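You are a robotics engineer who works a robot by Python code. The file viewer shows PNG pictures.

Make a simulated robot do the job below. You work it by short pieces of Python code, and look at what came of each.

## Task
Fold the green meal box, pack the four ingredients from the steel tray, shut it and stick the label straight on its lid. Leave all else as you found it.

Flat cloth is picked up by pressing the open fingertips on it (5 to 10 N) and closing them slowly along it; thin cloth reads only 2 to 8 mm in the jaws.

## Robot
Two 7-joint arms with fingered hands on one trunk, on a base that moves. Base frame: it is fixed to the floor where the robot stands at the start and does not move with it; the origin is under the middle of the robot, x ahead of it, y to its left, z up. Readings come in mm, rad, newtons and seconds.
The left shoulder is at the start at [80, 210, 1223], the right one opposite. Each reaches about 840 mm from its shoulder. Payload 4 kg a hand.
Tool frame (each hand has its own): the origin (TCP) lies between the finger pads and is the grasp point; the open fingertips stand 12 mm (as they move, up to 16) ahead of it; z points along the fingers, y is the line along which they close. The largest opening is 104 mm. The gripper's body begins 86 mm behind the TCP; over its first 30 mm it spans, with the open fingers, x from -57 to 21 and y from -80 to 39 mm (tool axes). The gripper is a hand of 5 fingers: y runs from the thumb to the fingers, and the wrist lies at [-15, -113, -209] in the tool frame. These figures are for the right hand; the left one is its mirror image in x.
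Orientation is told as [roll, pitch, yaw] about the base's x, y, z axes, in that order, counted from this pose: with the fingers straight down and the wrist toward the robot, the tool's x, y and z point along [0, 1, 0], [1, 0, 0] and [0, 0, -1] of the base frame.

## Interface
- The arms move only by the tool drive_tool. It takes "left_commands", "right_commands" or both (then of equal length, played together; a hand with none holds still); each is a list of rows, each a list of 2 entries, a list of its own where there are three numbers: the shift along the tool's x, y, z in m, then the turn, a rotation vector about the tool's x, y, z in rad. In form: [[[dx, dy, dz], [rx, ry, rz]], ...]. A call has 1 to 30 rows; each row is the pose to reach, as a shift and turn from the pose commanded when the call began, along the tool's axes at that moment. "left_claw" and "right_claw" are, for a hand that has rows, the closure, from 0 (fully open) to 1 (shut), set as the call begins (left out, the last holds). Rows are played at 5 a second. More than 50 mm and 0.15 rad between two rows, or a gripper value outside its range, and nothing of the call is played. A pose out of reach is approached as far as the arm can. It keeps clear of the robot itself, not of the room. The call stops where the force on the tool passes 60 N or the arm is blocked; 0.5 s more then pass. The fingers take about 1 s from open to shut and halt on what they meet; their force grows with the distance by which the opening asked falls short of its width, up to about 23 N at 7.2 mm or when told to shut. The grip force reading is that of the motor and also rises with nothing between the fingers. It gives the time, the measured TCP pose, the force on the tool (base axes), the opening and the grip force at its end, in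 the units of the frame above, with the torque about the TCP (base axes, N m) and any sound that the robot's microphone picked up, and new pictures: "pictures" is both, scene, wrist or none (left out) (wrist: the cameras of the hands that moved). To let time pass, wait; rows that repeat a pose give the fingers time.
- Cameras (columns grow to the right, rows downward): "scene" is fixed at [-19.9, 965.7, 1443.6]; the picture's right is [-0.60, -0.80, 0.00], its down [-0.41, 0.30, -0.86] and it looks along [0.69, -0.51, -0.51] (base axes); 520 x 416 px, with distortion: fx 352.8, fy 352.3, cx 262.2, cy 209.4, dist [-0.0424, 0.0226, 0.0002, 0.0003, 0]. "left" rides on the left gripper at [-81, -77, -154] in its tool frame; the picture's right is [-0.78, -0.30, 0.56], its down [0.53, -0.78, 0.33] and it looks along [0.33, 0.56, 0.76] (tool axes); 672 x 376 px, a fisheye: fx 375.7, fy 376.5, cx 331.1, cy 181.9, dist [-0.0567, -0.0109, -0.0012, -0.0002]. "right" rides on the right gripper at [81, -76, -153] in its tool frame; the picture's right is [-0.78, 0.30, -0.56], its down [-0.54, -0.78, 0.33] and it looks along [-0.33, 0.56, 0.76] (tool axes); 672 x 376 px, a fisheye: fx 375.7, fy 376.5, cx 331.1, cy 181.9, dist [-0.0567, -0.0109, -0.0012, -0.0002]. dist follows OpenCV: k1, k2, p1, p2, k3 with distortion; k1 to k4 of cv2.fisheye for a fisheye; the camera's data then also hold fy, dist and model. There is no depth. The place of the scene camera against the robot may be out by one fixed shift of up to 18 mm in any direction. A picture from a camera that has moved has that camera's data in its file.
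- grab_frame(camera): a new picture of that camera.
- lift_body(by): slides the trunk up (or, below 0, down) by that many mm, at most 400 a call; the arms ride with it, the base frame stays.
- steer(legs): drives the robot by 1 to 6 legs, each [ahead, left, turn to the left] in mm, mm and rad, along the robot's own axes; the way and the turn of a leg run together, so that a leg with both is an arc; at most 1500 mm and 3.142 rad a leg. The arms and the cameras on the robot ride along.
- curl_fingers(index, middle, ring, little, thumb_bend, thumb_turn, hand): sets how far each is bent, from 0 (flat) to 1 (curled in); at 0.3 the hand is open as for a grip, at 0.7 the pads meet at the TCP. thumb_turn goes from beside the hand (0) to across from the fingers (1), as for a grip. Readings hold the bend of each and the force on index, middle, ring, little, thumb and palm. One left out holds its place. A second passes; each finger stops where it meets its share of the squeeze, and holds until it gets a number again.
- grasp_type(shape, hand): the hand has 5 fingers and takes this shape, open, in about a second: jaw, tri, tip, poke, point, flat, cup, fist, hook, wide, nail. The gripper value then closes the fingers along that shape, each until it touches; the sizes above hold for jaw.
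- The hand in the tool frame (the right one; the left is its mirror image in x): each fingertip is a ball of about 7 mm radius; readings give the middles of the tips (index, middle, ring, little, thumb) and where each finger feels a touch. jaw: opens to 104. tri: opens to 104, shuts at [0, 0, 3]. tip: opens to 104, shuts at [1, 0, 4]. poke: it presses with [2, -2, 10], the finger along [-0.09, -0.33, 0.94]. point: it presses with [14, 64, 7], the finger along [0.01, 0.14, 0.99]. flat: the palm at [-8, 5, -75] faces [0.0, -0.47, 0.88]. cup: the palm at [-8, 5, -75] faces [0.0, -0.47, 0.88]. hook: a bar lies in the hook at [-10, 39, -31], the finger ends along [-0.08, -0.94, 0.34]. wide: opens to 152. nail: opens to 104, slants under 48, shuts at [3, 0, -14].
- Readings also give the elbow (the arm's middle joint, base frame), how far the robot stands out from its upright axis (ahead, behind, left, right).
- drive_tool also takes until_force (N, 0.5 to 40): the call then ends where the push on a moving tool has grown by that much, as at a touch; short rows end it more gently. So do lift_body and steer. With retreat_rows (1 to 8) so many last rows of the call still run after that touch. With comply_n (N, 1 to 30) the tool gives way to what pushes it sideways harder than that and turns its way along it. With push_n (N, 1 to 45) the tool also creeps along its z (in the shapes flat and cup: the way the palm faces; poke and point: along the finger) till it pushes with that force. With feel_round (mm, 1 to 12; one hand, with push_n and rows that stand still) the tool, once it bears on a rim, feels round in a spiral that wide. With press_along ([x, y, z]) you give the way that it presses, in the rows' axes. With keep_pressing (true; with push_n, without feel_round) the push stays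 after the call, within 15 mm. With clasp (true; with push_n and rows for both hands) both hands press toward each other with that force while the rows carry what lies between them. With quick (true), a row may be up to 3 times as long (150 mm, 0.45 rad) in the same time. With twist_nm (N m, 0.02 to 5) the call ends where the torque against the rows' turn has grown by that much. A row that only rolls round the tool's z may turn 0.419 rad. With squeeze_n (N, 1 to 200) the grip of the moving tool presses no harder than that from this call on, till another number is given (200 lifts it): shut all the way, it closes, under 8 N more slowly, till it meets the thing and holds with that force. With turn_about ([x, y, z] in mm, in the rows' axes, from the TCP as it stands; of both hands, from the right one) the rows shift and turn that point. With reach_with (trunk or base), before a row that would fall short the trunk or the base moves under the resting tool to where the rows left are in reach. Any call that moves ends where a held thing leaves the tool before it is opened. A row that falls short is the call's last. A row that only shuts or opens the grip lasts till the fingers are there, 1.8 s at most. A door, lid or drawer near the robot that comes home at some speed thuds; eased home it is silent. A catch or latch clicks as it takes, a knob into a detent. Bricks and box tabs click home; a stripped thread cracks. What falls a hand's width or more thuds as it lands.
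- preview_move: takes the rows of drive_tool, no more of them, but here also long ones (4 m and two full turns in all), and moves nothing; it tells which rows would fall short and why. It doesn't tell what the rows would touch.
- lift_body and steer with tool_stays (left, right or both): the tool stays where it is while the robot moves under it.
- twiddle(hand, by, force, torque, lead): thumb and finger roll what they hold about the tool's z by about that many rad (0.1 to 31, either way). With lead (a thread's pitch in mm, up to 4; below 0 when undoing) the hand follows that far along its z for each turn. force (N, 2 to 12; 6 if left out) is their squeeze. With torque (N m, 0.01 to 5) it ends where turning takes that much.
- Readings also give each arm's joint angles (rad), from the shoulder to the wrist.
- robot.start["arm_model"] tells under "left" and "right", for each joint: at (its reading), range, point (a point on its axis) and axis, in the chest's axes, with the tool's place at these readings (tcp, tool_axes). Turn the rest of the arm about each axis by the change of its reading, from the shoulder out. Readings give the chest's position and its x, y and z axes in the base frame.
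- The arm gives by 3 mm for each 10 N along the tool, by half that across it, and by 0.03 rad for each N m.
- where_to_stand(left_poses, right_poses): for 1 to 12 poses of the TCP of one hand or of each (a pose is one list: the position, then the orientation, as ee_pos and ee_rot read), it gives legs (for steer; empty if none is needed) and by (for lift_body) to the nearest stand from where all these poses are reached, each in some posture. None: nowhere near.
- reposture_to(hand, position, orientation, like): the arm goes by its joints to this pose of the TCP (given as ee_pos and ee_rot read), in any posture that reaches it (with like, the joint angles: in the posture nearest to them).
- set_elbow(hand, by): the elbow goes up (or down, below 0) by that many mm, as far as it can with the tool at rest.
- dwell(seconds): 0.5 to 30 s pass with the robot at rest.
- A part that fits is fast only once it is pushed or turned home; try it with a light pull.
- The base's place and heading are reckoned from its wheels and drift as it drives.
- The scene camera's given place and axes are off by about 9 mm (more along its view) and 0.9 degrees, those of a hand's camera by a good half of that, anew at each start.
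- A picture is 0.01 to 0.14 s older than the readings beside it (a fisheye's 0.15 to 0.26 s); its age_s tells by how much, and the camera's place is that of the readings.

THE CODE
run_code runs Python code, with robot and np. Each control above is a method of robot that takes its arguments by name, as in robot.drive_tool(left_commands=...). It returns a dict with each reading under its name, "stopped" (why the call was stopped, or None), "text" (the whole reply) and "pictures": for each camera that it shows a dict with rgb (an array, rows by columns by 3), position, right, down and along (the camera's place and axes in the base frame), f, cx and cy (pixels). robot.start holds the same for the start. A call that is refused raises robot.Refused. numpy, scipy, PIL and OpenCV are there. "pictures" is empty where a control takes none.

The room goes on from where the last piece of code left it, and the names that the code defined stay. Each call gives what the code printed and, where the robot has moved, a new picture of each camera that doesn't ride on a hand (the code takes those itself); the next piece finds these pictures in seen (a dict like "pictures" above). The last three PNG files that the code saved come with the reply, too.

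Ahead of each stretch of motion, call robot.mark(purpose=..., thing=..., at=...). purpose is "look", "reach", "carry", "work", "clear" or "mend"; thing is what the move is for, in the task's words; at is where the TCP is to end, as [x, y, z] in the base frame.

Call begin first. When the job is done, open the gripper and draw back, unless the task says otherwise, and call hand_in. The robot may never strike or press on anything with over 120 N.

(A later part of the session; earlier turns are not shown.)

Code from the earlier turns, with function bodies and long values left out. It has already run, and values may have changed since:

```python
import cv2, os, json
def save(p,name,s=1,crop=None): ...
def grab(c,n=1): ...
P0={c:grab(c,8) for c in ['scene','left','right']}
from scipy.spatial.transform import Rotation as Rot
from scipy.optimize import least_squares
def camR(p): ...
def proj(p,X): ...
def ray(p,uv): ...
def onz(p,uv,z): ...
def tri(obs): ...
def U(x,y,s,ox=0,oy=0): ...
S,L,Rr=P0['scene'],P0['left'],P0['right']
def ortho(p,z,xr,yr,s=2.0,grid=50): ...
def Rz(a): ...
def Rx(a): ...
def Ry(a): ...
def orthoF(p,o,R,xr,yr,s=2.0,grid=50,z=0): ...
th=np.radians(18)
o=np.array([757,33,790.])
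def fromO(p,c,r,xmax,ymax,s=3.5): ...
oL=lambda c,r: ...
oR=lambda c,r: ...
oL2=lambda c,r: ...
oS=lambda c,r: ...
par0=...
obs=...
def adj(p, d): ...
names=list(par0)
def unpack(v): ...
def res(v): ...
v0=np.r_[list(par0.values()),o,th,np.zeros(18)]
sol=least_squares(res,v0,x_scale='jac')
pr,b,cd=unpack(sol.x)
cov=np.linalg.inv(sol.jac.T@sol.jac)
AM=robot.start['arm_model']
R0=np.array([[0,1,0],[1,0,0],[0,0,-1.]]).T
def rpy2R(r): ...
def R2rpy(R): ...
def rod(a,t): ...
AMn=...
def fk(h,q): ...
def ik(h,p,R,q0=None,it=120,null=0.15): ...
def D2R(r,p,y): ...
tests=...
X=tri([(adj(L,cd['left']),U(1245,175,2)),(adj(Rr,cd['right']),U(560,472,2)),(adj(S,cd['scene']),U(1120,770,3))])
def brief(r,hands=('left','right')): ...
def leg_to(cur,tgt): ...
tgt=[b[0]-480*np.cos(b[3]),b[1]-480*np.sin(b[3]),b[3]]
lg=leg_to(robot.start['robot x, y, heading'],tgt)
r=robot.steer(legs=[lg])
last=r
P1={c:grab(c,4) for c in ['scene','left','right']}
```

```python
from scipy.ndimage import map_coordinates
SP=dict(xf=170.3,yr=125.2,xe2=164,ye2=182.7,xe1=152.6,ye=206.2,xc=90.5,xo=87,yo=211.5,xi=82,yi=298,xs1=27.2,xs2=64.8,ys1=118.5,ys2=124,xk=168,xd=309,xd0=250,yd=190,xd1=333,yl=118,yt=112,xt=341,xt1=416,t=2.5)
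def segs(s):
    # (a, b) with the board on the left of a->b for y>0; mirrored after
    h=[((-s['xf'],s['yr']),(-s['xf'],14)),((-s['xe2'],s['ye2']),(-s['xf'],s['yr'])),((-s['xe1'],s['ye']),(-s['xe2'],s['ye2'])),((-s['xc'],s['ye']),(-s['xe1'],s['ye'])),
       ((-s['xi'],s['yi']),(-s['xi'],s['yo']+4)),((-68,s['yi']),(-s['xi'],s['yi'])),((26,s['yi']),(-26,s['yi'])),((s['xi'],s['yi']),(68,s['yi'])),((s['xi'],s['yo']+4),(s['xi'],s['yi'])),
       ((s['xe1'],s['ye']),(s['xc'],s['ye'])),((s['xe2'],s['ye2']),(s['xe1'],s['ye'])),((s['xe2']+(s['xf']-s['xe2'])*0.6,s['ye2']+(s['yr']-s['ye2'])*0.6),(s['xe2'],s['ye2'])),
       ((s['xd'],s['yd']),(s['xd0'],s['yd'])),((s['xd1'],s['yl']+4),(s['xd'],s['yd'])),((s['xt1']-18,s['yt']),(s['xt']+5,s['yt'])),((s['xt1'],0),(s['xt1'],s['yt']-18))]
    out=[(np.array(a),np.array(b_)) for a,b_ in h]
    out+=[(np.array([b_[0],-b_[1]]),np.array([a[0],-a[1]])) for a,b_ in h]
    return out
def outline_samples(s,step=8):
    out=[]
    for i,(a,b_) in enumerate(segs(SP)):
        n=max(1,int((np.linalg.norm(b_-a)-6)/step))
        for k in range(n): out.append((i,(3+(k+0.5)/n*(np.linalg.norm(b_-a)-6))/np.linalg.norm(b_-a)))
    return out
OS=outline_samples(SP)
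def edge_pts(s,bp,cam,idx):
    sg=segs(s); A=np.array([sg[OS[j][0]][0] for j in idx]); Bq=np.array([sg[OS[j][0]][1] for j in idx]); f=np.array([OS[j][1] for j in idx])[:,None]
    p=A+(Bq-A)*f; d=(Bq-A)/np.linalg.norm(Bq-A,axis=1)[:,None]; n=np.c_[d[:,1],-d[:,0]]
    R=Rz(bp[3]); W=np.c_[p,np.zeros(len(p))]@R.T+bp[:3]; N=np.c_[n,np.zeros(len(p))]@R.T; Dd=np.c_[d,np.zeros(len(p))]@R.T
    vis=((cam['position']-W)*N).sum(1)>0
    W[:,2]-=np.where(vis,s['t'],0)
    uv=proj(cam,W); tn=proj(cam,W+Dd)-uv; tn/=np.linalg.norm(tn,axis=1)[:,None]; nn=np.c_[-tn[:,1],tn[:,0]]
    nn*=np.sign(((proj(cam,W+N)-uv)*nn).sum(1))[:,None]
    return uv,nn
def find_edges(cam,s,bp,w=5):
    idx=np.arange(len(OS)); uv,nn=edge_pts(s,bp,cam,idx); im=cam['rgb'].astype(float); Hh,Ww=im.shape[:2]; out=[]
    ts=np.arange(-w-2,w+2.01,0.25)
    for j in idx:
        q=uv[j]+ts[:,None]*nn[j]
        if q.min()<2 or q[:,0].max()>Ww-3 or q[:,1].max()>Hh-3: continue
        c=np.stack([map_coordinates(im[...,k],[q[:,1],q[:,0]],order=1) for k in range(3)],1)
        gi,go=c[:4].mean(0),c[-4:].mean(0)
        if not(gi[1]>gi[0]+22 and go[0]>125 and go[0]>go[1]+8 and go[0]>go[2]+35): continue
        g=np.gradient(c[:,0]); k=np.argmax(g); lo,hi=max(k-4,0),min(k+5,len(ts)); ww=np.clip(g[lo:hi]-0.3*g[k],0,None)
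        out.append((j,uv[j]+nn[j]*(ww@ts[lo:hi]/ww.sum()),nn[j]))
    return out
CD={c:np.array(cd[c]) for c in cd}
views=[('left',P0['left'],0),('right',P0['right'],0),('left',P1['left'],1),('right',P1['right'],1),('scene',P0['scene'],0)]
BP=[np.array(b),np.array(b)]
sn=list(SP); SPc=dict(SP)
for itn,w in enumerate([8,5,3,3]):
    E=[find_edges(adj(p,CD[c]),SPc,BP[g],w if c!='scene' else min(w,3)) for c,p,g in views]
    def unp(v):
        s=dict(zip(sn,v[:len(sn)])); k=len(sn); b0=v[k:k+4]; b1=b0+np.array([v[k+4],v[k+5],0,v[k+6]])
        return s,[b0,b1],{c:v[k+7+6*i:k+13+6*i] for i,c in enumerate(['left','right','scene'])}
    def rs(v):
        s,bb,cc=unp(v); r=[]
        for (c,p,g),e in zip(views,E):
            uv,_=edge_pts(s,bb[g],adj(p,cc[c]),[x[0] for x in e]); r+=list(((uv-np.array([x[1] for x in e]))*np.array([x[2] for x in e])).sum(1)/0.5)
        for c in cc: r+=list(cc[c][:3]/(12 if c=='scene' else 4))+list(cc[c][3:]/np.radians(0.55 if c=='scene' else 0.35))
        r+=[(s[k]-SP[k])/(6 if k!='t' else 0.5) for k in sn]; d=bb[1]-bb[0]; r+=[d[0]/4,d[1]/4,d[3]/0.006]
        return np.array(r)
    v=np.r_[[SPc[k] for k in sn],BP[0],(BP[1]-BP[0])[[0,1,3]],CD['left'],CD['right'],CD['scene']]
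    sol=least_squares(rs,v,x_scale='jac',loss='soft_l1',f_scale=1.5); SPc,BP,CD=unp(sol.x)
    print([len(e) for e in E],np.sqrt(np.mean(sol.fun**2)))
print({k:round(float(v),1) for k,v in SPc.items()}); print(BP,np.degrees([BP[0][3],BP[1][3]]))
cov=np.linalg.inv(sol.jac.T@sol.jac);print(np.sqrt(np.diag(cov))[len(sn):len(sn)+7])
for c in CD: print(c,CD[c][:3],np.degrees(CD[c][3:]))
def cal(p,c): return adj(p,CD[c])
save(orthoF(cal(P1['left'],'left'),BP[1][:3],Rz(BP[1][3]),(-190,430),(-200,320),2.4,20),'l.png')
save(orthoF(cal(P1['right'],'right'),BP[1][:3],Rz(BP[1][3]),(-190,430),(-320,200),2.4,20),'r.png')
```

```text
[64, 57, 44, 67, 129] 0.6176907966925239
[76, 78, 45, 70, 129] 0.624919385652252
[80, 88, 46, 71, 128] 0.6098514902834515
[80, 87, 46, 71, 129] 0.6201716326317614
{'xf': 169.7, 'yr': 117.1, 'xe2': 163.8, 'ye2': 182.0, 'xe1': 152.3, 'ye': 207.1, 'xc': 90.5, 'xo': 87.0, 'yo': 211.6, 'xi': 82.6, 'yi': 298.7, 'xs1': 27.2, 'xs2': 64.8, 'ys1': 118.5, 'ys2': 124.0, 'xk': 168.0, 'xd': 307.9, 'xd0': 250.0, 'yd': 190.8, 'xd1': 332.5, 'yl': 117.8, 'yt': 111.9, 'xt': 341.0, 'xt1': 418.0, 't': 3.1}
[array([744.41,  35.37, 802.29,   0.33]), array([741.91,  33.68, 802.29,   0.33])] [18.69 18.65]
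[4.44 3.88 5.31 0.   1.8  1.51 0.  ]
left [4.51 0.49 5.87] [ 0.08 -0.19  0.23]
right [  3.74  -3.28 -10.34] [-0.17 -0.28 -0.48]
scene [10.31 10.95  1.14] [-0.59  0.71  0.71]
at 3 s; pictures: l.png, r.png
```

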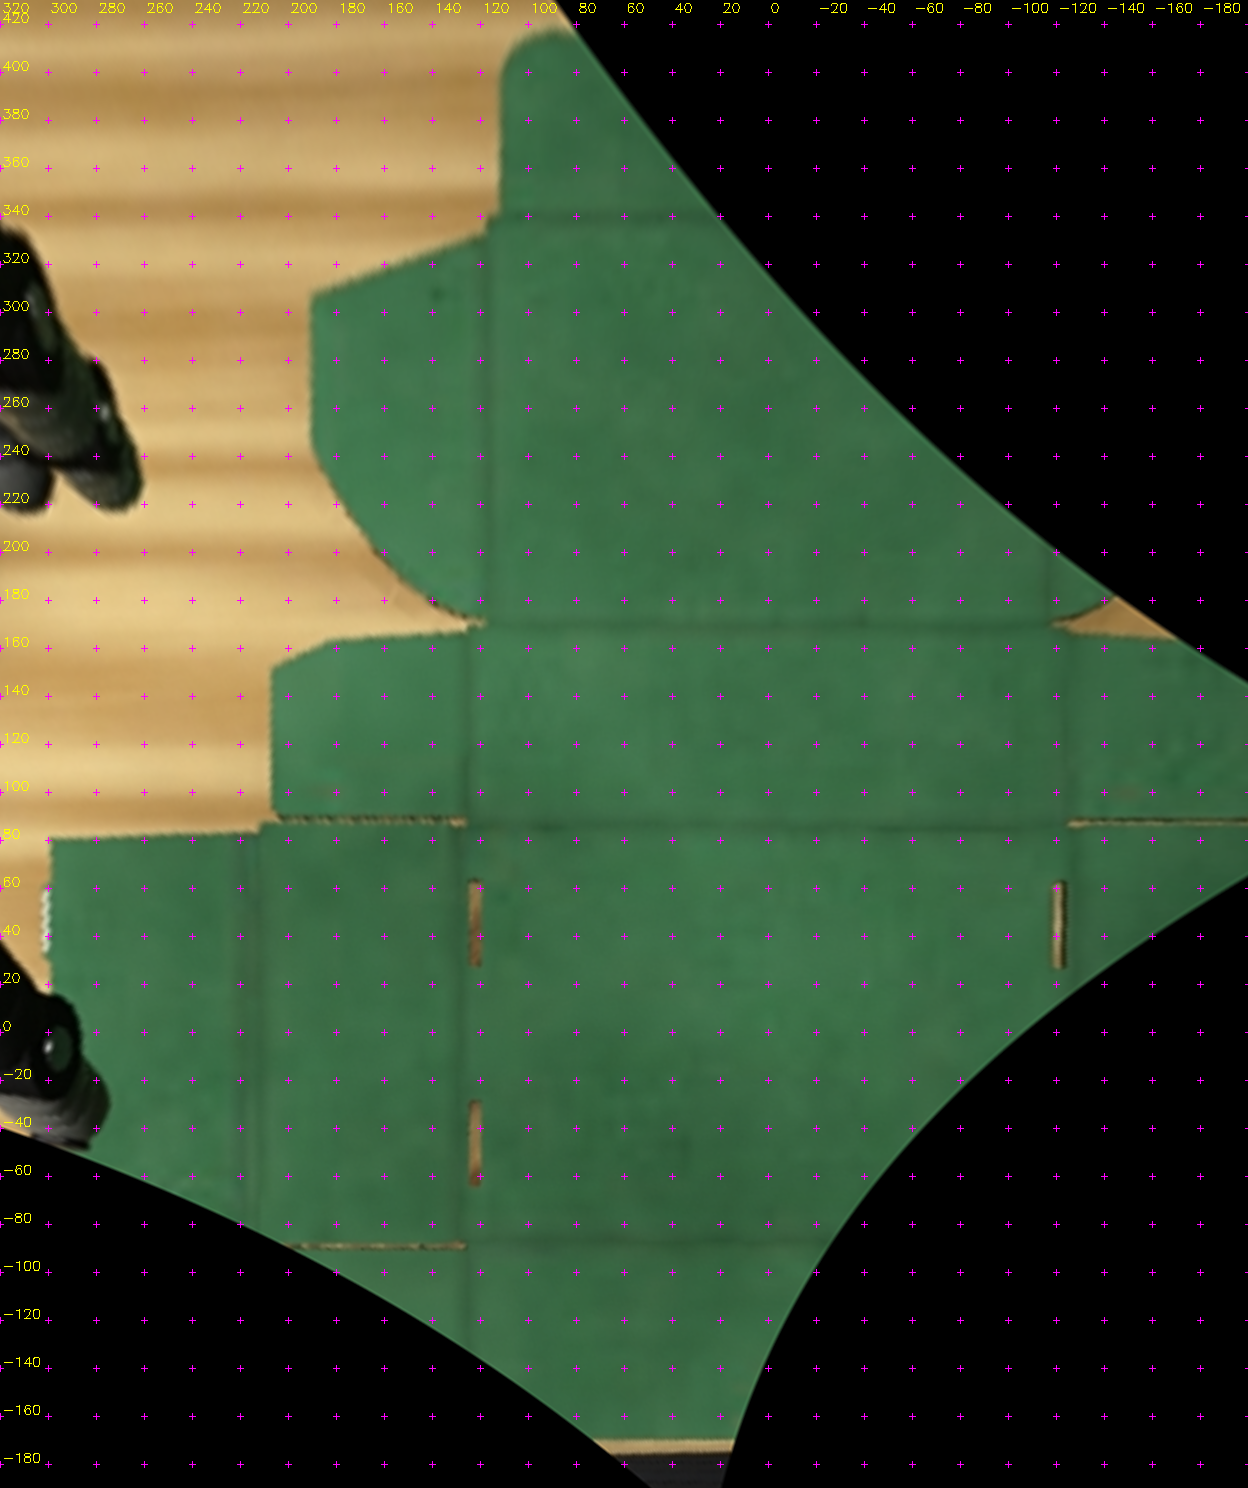

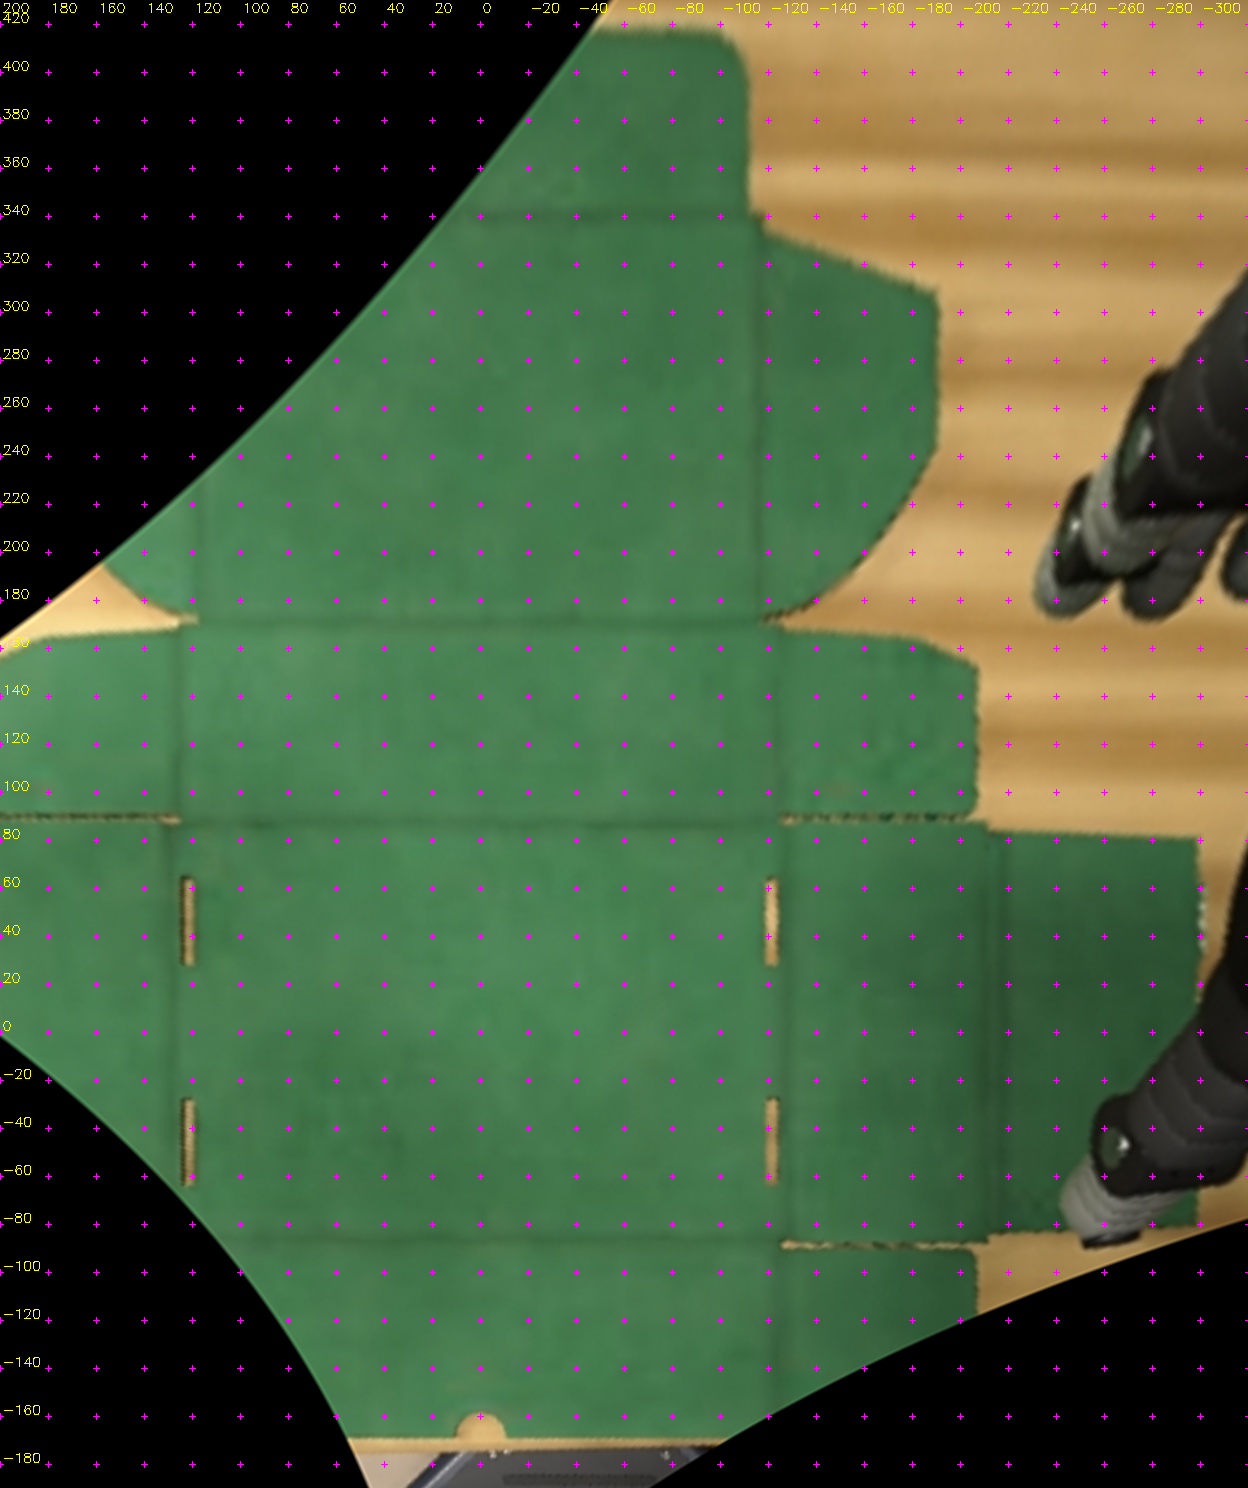

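```python
def pose(r,h): return np.array(r[h+'_ee_pos'],float),rpy2R(r[h+'_ee_rot'])
def tips(r,h):
    p,R=pose(r,h); return np.array(r[h+'_fingertips'])@R.T+p
def zoom(p,crop,s,balls=(),pts=(),gamma=1.0,lines=()):
    im=cv2.resize(p['rgb'][crop[1]:crop[3],crop[0]:crop[2]],None,fx=s,fy=s,interpolation=cv2.INTER_CUBIC)
    im=np.ascontiguousarray((255*(im/255.)**gamma).astype(np.uint8))
    T=lambda uv: tuple(int(round(x)) for x in (np.clip(np.array(uv),-3e3,3e3)+0.5-np.array(crop[:2]))*s-0.5)
    for X in balls:
        d=X-p['position']; dist=np.linalg.norm(d); d/=dist; a=np.cross(d,[0.3,0.2,0.9]);a/=np.linalg.norm(a);c=np.cross(d,a)
        for t in np.linspace(0,2*np.pi,24): cv2.circle(im,T(proj(p,X+7*(np.cos(t)*a+np.sin(t)*c))),1,(255,0,0),-1)
    for X in pts: cv2.drawMarker(im,T(proj(p,X)),(255,0,255),cv2.MARKER_CROSS,9,1)
    for Ln in lines:
        Ln=np.asarray(Ln); fr=(Ln-p['position'])@camR(p)[2]>5; uv=proj(p,Ln)
        for i in range(len(Ln)-1):
            if fr[i] and fr[i+1]: cv2.line(im,T(uv[i]),T(uv[i+1]),(255,0,255),1)
    return im
pr_=cal(P1['right'],'right'); pl_=cal(P1['left'],'left')
a=np.hstack([zoom(pr_,(330,120,430,210),8,tips(last,'right'),gamma=0.6),zoom(pr_,(260,286,360,376),8,tips(last,'right'),gamma=0.6)])
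c=np.hstack([zoom(pl_,(240,115,340,205),8,tips(last,'left'),gamma=0.6),zoom(pl_,(310,286,410,376),8,tips(last,'left'),gamma=0.6)])
save(np.vstack([a,c]),'l.png')
ps_=cal(P1['scene'],'scene')
save(zoom(ps_,(270,50,440,190),9,list(tips(last,'left'))+list(tips(last,'right')),gamma=0.7),'s.png')
```

```text
at 3 s; pictures: l.png, s.png
```

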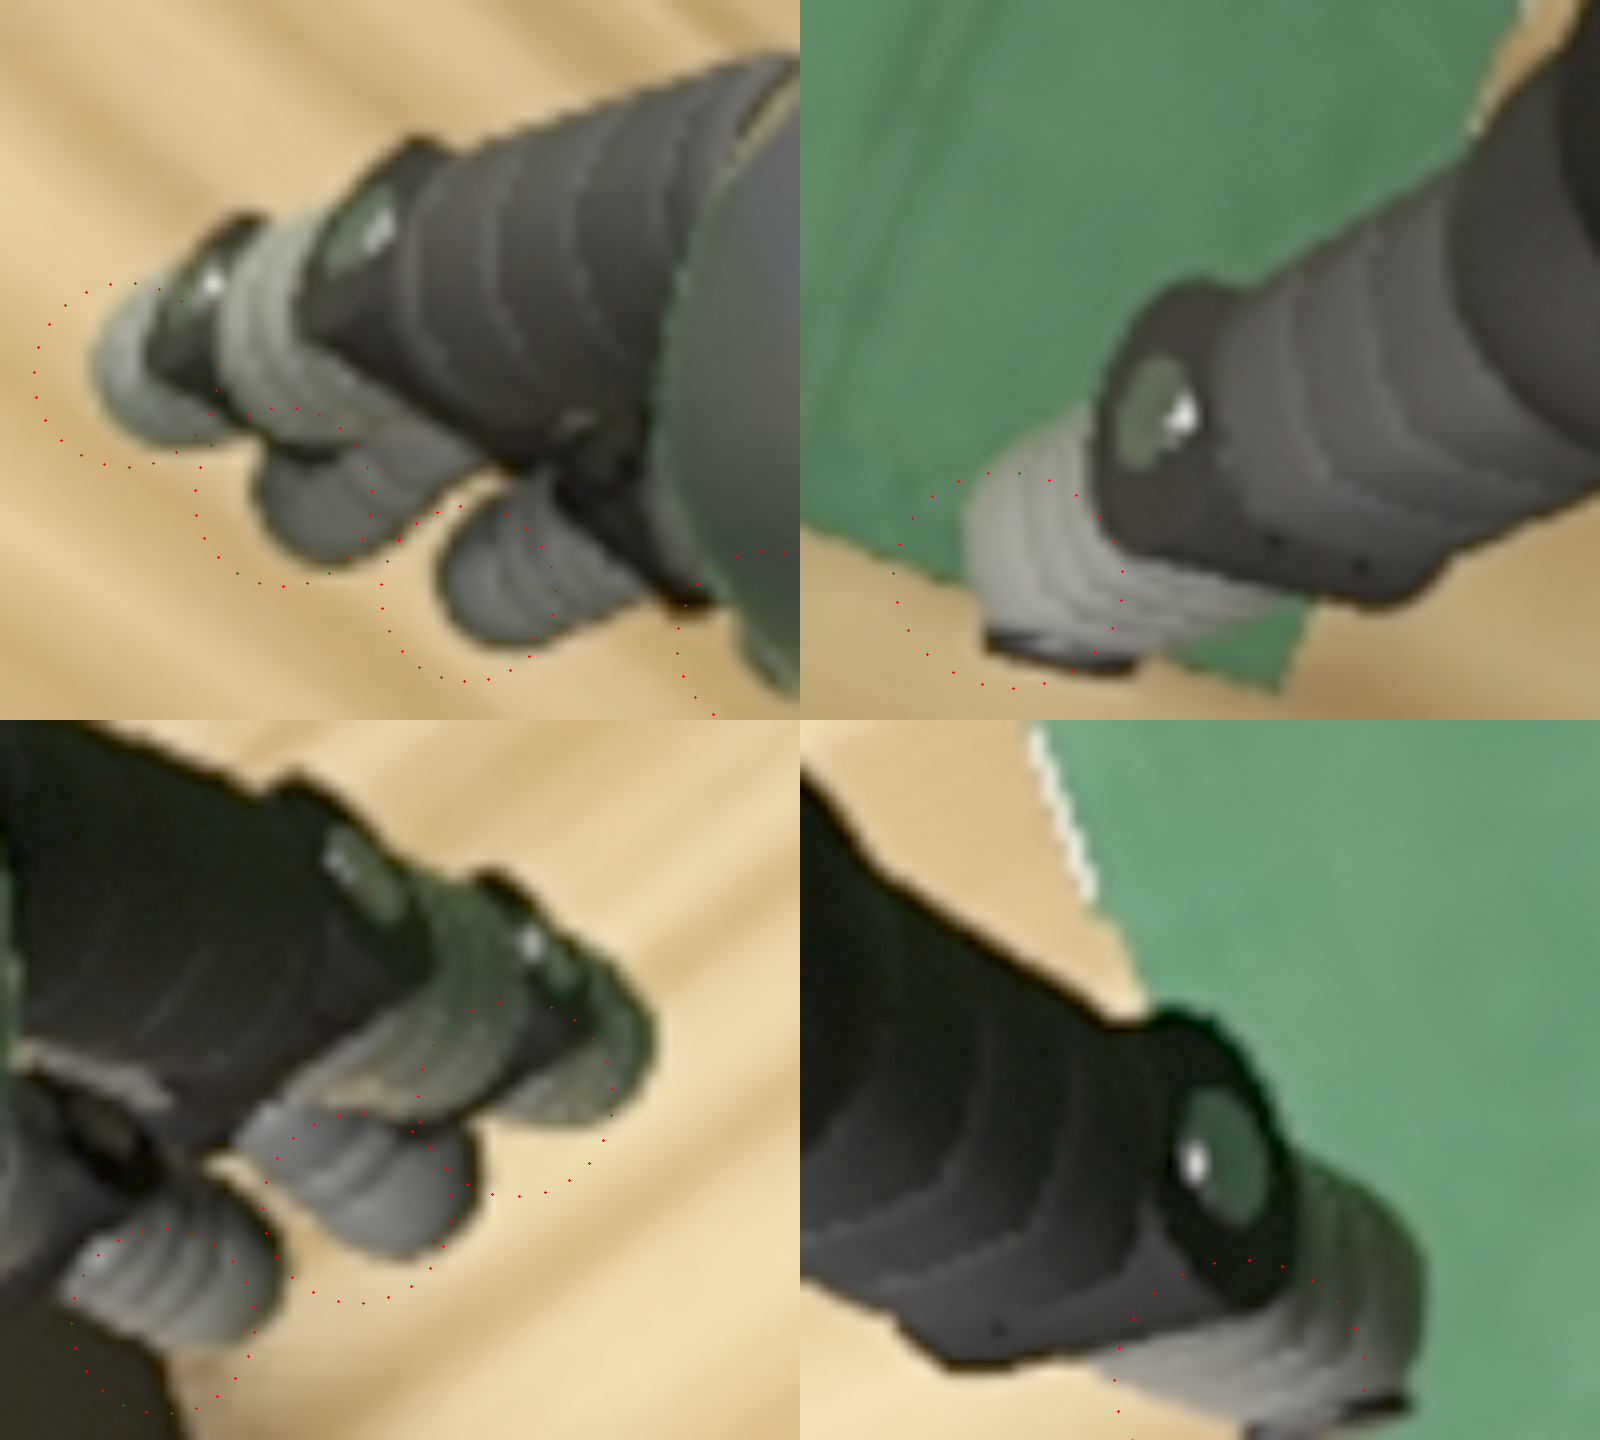

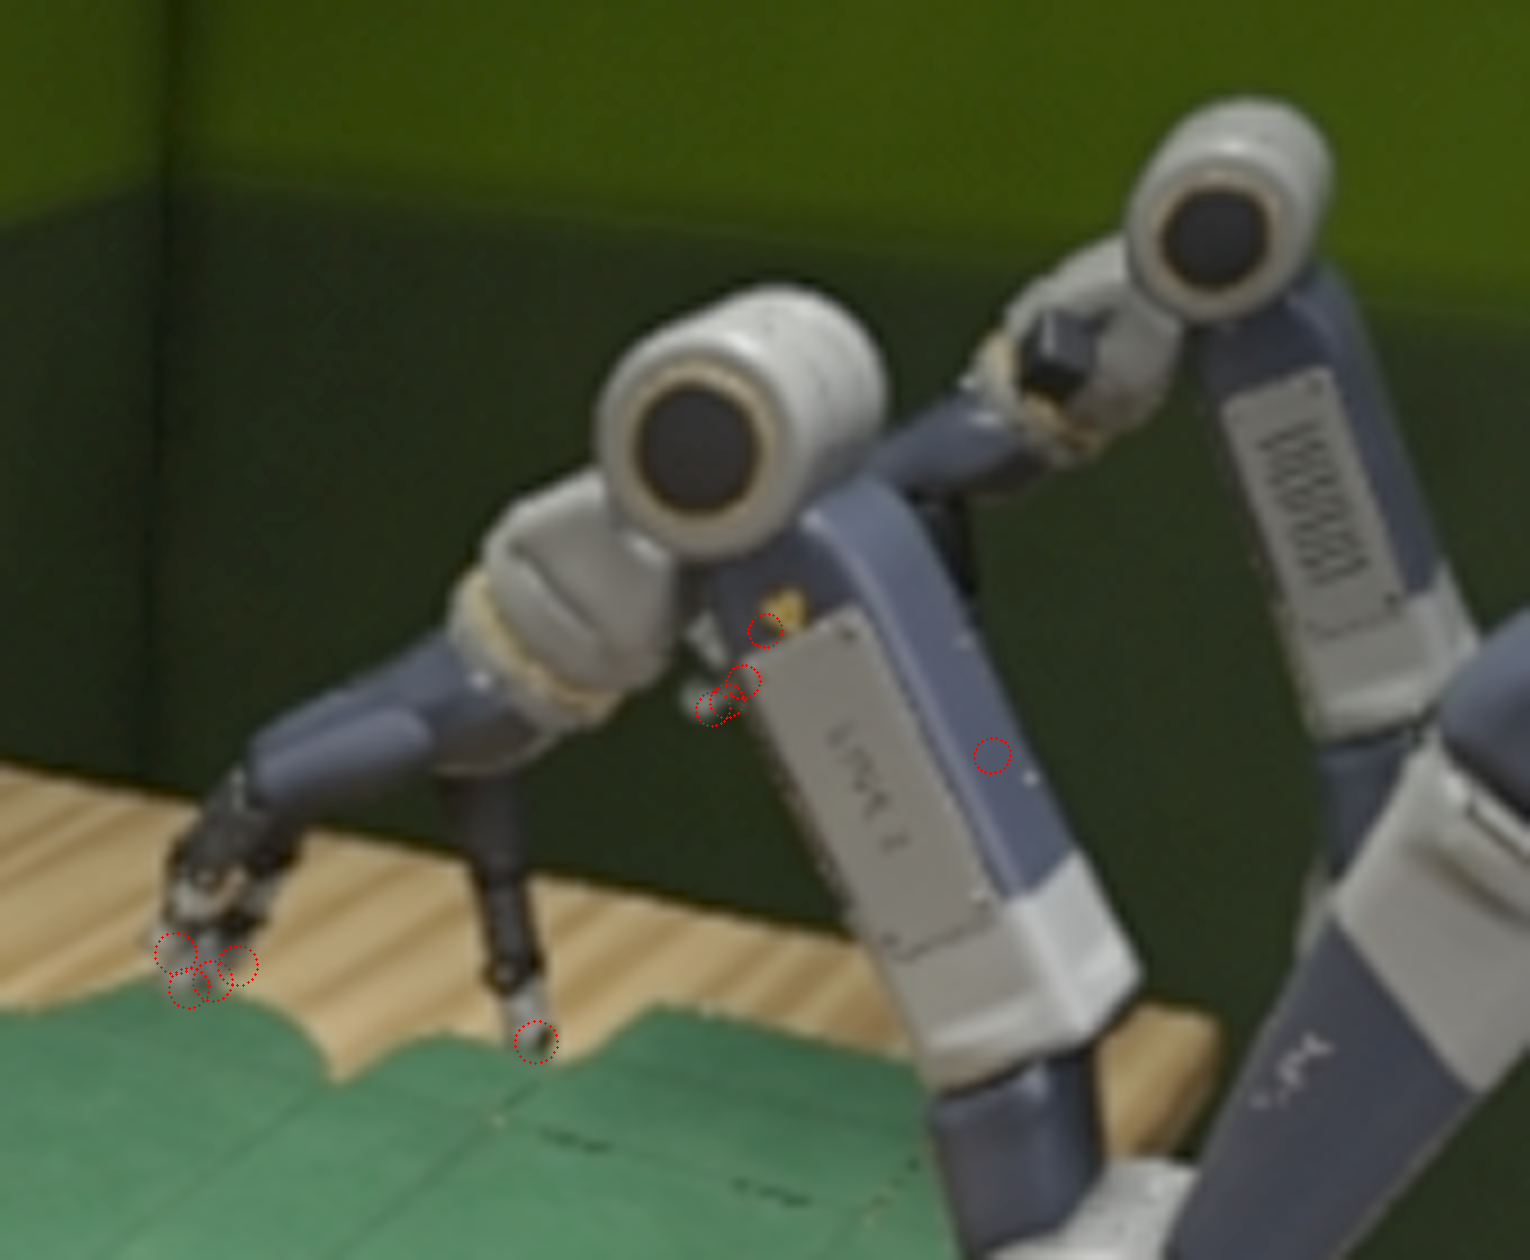

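```python
tr,tl=tips(last,'right'),tips(last,'left')
FT=[('right',P1['right'],tr[0],U(180,360,8,330,120),0.8),('right',P1['right'],tr[1],U(338,484,8,330,120),0.8),('right',P1['right'],tr[2],U(520,567,8,330,120),0.8),('right',P1['right'],tr[4],U(276,545,8,260,286),2),
('left',P1['left'],tl[0],U(563,315,8,240,115),0.8),('left',P1['left'],tl[1],U(395,454,8,240,115),0.8),('left',P1['left'],tl[2],U(202,542,8,240,115),0.8),('left',P1['left'],tl[4],U(510,570,8,310,286),2),
('scene',P1['scene'],tl[4],U(528,1030,9,270,50),0.7),('scene',P1['scene'],tr[0],U(700,697,9,270,50),0.7),('scene',P1['scene'],tl[0],U(163,938,9,270,50),1)]
extra=[]   # (group, measured z of the board top, sigma)
def calibrate(ws=(3,3),verbose=True):
    global SPc,BP,CD
    ng=len(BP)
    for w in ws:
        E=[find_edges(adj(p,CD[c]),SPc,BP[g],w if c!='scene' else min(w,3)) for c,p,g in views]
        def unp(v):
            s=dict(zip(sn,v[:len(sn)])); k=len(sn); z=v[k]; bb=[np.array([v[k+1+3*g],v[k+2+3*g],z,v[k+3+3*g]]) for g in range(ng)]; k+=1+3*ng
            return s,bb,{c:v[k+6*i:k+6+6*i] for i,c in enumerate(['left','right','scene'])}
        def rs(v):
            s,bb,cc=unp(v); r=[]
            for (c,p,g),e in zip(views,E):
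                if not e: continue
                uv,_=edge_pts(s,bb[g],adj(p,cc[c]),[x[0] for x in e]); r+=list(((uv-np.array([x[1] for x in e]))*np.array([x[2] for x in e])).sum(1)/0.7)
            for c,p,X,uv,sg in FT: r+=list((proj(adj(p,cc[c]),X)-uv)/sg)
            for c in cc: r+=list(cc[c][:3]/(12 if c=='scene' else 4))+list(cc[c][3:]/np.radians(0.55 if c=='scene' else 0.35))
            r+=[(s[k]-SP[k])/(6 if k!='t' else 0.5) for k in sn]; d=bb[1]-bb[0]; r+=[d[0]/4,d[1]/4,d[3]/0.006]
            for z,sg in extra: r.append((bb[0][2]-z)/sg)
            return np.array(r)
        v=np.r_[[SPc[k] for k in sn],BP[0][2],np.concatenate([x[[0,1,3]] for x in BP]),CD['left'],CD['right'],CD['scene']]
        sol=least_squares(rs,v,x_scale='jac',loss='soft_l1',f_scale=1.5); SPc,BP,CD=unp(sol.x)
    if verbose:
        print([len(e) for e in E],np.sqrt(np.mean(sol.fun**2)))
        print({k:round(float(v),1) for k,v in SPc.items()}); print(BP,np.degrees([x[3] for x in BP]))
        cov=np.linalg.inv(sol.jac.T@sol.jac);print('sd',np.sqrt(np.diag(cov))[len(sn):len(sn)+1+3*ng])
        for c in CD: print(c,CD[c][:3],np.degrees(CD[c][3:]))
        print([(proj(cal(p,c),X)-uv).round(1).tolist() for c,p,X,uv,sg in FT])
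calibrate()
print(robot.preview_move(left_commands=[[[0,0,0.1],[0,0,0]]]))
```

```text
[80, 87, 48, 71, 130] 0.6447448555727473
{'xf': 168.9, 'yr': 111.2, 'xe2': 163.2, 'ye2': 180.9, 'xe1': 151.5, 'ye': 206.2, 'xc': 90.4, 'xo': 87.0, 'yo': 211.5, 'xi': 82.2, 'yi': 297.4, 'xs1': 27.2, 'xs2': 64.8, 'ys1': 118.5, 'ys2': 124.0, 'xk': 168.0, 'xd': 306.4, 'xd0': 250.0, 'yd': 189.9, 'xd1': 330.7, 'yl': 117.2, 'yt': 111.4, 'xt': 341.0, 'xt1': 416.2, 't': 2.8}
[array([738.47,  39.05, 804.68,   0.32]), array([736.04,  36.96, 804.68,   0.32])] [18.45 18.41]
sd [1.73 1.59 0.71 0.   0.79 0.49 0.  ]
left [1.21 5.14 4.42] [ 0.15 -0.08  0.45]
right [ -0.69  -1.98 -14.42] [-0.17 -0.32 -0.25]
scene [10.52 12.89  4.23] [-0.52  0.8   0.92]
[[0.3, 0.0], [-0.3, -0.5], [-0.4, 0.9], [2.1, -0.8], [-0.9, 0.5], [0.3, -3.0], [0.1, 0.3], [-1.3, 0.8], [0.3, 0.8], [0.7, 0.8], [7.6, 2.6]]
{'stopped': None, 'text': 'every row is in reach\nleft fingertips at the last pose, as now bent (base frame): [[739.0, 233.0, 896.0], [735.0, 249.0, 895.0], [730.0, 266.0, 899.0], [723.0, 279.0, 918.0], [626.0, 202.0, 897.0]]', 'every row is in reach': '', 'left fingertips at the last pose, as now bent (base frame)': [[739.0, 233.0, 896.0], [735.0, 249.0, 895.0], [730.0, 266.0, 899.0], [723.0, 279.0, 918.0], [626.0, 202.0, 897.0]], 'pictures': {}}
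at 3 s; pictures: scene
```

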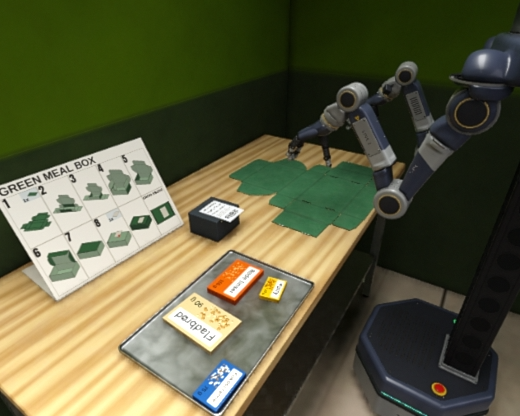

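```python
FT=FT[:-1]; calibrate((3,))
from scipy.spatial.transform import Slerp
from scipy.interpolate import CubicSpline, PchipInterpolator
BOX=np.array(BP[1]); BOX[2]-=2.8     # box frame: origin on the table under the middle of the base
def W(p): return BOX[:3]+np.asarray(p,float)@Rz(BOX[3]).T
def Bx(P): return (np.asarray(P,float)-BOX[:3])@Rz(BOX[3])
def OR(yaw,pitch=0,roll=0): return Rz(BOX[3]+np.radians(yaw))@Ry(np.radians(pitch))@Rx(np.radians(roll))@R0
def PS(p,yaw,pitch=0,roll=0,tip=(0,0,0)):
    R=OR(yaw,pitch,roll); return (W(p)-R@np.array(tip,float),R)
def ang(Ra,Rb): return np.linalg.norm(Rot.from_matrix(Ra.T@Rb).as_rotvec())
def dense(way,n=400):
    way=[way[0]]+[w for a,w in zip(way,way[1:]) if np.linalg.norm(w[0]-a[0])+100*ang(a[1],w[1])>0.02]
    if len(way)==1: return np.repeat(way[0][0][None],n,0),Rot.from_matrix([way[0][1]]*n)
    d=[0]+[max(np.linalg.norm(b_[0]-a[0]),200*ang(a[1],b_[1])) for a,b_ in zip(way,way[1:])]; s=np.cumsum(d); s/=s[-1]
    u=np.linspace(0,1,n); Pp=PchipInterpolator(s,np.array([Bx(w[0]) for w in way]))(u)
    return W(Pp),Slerp(s,Rot.from_matrix([w[1] for w in way]))(u)
def pathn(way,step=40,astep=0.135,n=None,ease=True):
    Pp,Rs=dense(way)
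    dl=np.maximum(np.linalg.norm(np.diff(Pp,axis=0),axis=1)/step,(Rs[:-1].inv()*Rs[1:]).magnitude()/astep); c=np.r_[0,np.cumsum(dl+1e-9)]
    if n is None: n=max(1,int(np.ceil(c[-1]+(1 if ease and c[-1]>1.5 else 0))))
    w=np.ones(n)
    if ease and n>2: w[0]=w[-1]=0.5
    f=np.cumsum(w)/w.sum(); ii=np.interp(f*c[-1],c,np.arange(len(c)))
    sl=Slerp(np.arange(len(c)),Rs)
    return [(np.array([np.interp(i,np.arange(len(c)),Pp[:,k]) for k in range(3)]),sl(i).as_matrix()) for i in ii]
CMD={h:pose(last,h) for h in('left','right')}
def rows(h,ps):
    p0,Rr0=CMD[h]; return [[(Rr0.T@(p-p0)/1000).tolist(),Rot.from_matrix(Rr0.T@R).as_rotvec().tolist()] for p,R in ps]
def plan(left=None,right=None,step=40,astep=0.135,ease=True,hold=0,nmin=0):
    ws={h:[CMD[h]]+list(w) for h,w in(('left',left),('right',right)) if w is not None}
    n=max([len(pathn(w,step,astep,ease=ease)) for w in ws.values()]+[nmin])
    out={h:pathn(w,step,astep,n,ease) for h,w in ws.items()}
    return {h:p+[p[-1]]*hold for h,p in out.items()}
LOG=[]
def upd(r):
    global last
    last={**last,**r}; LOG.append(r); return r
def sync(h): CMD[h]=pose(last,h)
def show(r=None,hands=('left','right')):
    r=r or last
    known=('time_s','left_','right_','trunk','robot x','stands','chest')
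    print('t',r['time_s'],'stopped',r['stopped'],[l for l in r['text'].split('\n') if not l.startswith(known)],'chest z',last['chest position'][2])
    for h in hands:
        if h+'_ee_pos' not in r: continue
        p,R=pose(r,h); e=Rot.from_matrix(Rz(-BOX[3])@R@R0.T).as_euler('ZYX',degrees=True)
        print(' ',h,'tcp',Bx(p).round(1),'ypr',e.round(1),'err',(Bx(p)-Bx(CMD[h][0])).round(1),'F',(np.array(r[h+'_force'])@Rz(BOX[3])).round(1),'open',r[h+'_opening'],'ff',r.get(h+'_finger forces'))
        print('     tips',Bx(tips(r,h)).round(1).tolist(),'q',r[h+'_joint angles'],'elbow',Bx(r[h+'_elbow']).round(0))
        for k in r:
            if k.startswith(h) and ('touch' in k or 'mean' in k): print('    ',k,r[k])
def play(pl,quiet=False,**kw):
    a={h+'_commands':rows(h,p) for h,p in pl.items()}
    r=upd(robot.drive_tool(**a,**kw))
    for h,p in pl.items():
        CMD[h]=p[-1]
        if r['stopped'] or 'push_n' in kw or 'comply_n' in kw or np.linalg.norm(pose(r,h)[0]-p[-1][0])>12: sync(h)
    if not quiet: show(r,list(pl))
    return r
def prev(pl):
    r=robot.preview_move(**{h+'_commands':rows(h,p) for h,p in pl.items()}); print(len(list(pl.values())[0]),'rows:',r['text'].split('\nleft fing')[0].split('\nright fing')[0]); return r
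def mark(purpose,thing,ps): robot.mark(purpose=purpose,thing=thing,at=[round(float(x),1) for x in ps[0]])
def chest(): return np.array(last['chest position']),np.array(last['chest axes']).T
def ikW(h,ps,q0=None,dz=0):
    c,A=chest(); c=c+[0,0,dz]; q,ep,er,pts=ik(h,A.T@(ps[0]-c),A.T@ps[1],last[h+'_joint angles'] if q0 is None else q0); return q,ep,er,Bx(pts@A.T+c)
pl=plan(left=[PS((15,60,70),-80)],right=[PS((-200,-85,90),20,-25)])
prev(pl)
for h,ps in [('left',PS((15,60,12),-80)),('left',PS((-5,60,12),-80)),('right',PS((-195,-80,-12),20,-30,tip=(0,-30,0))),('right',PS((-195,-80,-12),10,-25,tip=(0,-30,0))),('right',PS((-60,-80,60),10,-25,tip=(0,-30,0)))]:
    q,ep,er,pts=ikW(h,ps); print(h,q,round(ep),'elbow',pts[3].round(0),'wrist',pts[5].round(0))
```

```text
[80, 88, 47, 71, 130] 0.5301719592178293
{'xf': 169.2, 'yr': 119.8, 'xe2': 162.8, 'ye2': 183.2, 'xe1': 151.6, 'ye': 206.4, 'xc': 90.5, 'xo': 87.0, 'yo': 211.5, 'xi': 82.3, 'yi': 297.8, 'xs1': 27.2, 'xs2': 64.8, 'ys1': 118.5, 'ys2': 124.0, 'xk': 168.0, 'xd': 307.0, 'xd0': 250.0, 'yd': 190.1, 'xd1': 331.2, 'yl': 117.4, 'yt': 111.5, 'xt': 341.0, 'xt1': 416.8, 't': 2.8}
[array([739.17,  39.11, 804.12,   0.32]), array([736.32,  37.01, 804.12,   0.32])] [18.45 18.42]
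sd [1.8  1.66 0.71 0.   0.81 0.5  0.  ]
left [1.22 5.15 4.57] [ 0.16 -0.09  0.45]
right [ -0.7   -1.91 -14.28] [-0.15 -0.31 -0.26]
scene [ 8.73 12.36  1.84] [-0.56  0.83  0.9 ]
[[0.3, 0.0], [-0.3, -0.5], [-0.4, 0.9], [2.1, -0.7], [-0.9, 0.5], [0.3, -3.0], [0.1, 0.4], [-1.2, 1.0], [0.5, 0.8], [0.8, 0.9]]
12 rows: every row is in reach
left [ 0.55  0.62 -0.99  1.32  1.06 -1.33 -1.03] 0 elbow [-258.  301.  171.] wrist [ 10. 174. 221.]
left [ 0.61  0.56 -1.03  1.41  1.02 -1.35 -1.01] 0 elbow [-276.  301.  163.] wrist [-10. 174. 221.]
right [-0.1  -0.82 -0.25  1.95 -0.44  0.01  0.24] 0 elbow [-623. -247.  230.] wrist [-356. -155.  127.]
right [ 0.2  -0.88 -0.43  1.97 -0.82 -0.09  0.48] 0 elbow [-631. -178.  244.] wrist [-354. -123.  142.]
right [-0.19 -0.25 -0.27  2.01 -0.41 -0.73  0.38] 0 elbow [-484. -242.  136.] wrist [-219. -123.  214.]
at 3 s; pictures: scene
```

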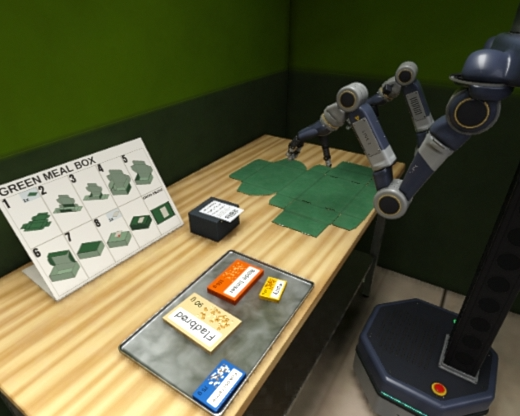

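```python
pl=plan(left=[PS((15,60,40),-80)],right=[PS((-170,-85,70),28,-25)])
mark('reach','green meal box',pl['left'][-1])
r=upd(robot.grasp_type(shape='nail',hand='right')); print(r['right_fingertips'],r['right_bend'],r['right_opening'])
r=play(pl,left_claw=0.3,right_claw=0.58)
print(r['right_fingertips'],r['right_bend'],r['left_fingertips'],r['left_bend'])
def snap(n=2,cams=('scene','left','right')): return {c:grab(c,n) for c in cams}
P2=snap()
save(P2['left'],'l.png',2); save(P2['right'],'r.png',2)
save(zoom(cal(P2['scene'],'scene'),(220,70,440,250),6,gamma=0.7),'s.png')
```

```text
[[-0.2, 57.5, 2.2], [-9.4, -4.5, -41.8], [-25.1, -8.1, -50.2], [-36.5, -9.8, -56.4], [-0.3, -59.3, 2.8]] [0.31, 0.9, 0.92, 0.93, 0.3, 0.97] 97.8
t 7.2 stopped None ["left joints allow a turn about the tool's z of: [2.269, -4.189]", "right joints allow a turn about the tool's z of: [0.524, -1.745]"] chest z 1222.3
  left tcp [16.5 59.2 40.5] ypr [-79.8   0.2   0.2] err [ 1.5 -0.8  0.5] F [-0.4 -0.5 -0.4] open 75.7 ff [0.0, 0.0, 0.0, 0.1, 0.0, 0.0]
     tips [[18.3, 15.4, 36.0], [35.1, 19.1, 35.9], [50.8, 20.2, 40.6], [66.8, 22.2, 53.4], [8.6, 102.8, 36.7]] q [0.045, 0.476, -0.159, 1.393, 0.684, -1.627, -1.164] elbow [-269.  209.  144.]
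  right tcp [-171.3  -85.4   70.9] ypr [ 27.8 -25.1  -0.2] err [-1.3 -0.4  0.9] F [-0.4  1.  -0.5] open 42.8 ff [0.1, 0.0, 0.0, 0.0, 0.0, 0.1]
     tips [[-153.8, -75.9, 95.7], [-188.0, -104.3, 112.0], [-185.6, -121.4, 117.7], [-183.7, -132.8, 123.5], [-201.8, -99.9, 71.1]] q [-0.354, -0.833, -0.052, 2.264, 0.19, -0.358, -0.26] elbow [-613. -302.  233.]
[[0.2, 28.5, -14.1], [-9.1, -3.9, -47.2], [-25.4, -6.8, -54.8], [-36.4, -7.7, -61.6], [1.3, -30.5, -14.5]] [0.62, 0.93, 0.95, 0.96, 0.41, 1.0] [[-6.0, 43.4, 4.3], [11.2, 42.8, 4.5], [26.9, 44.4, -0.2], [43.0, 45.2, -12.9], [-0.1, -44.3, 3.9]] [0.42, 0.42, 0.42, 0.42, 0.4, 0.99]
at 7 s; pictures: scene, l.png, r.png, s.png
```

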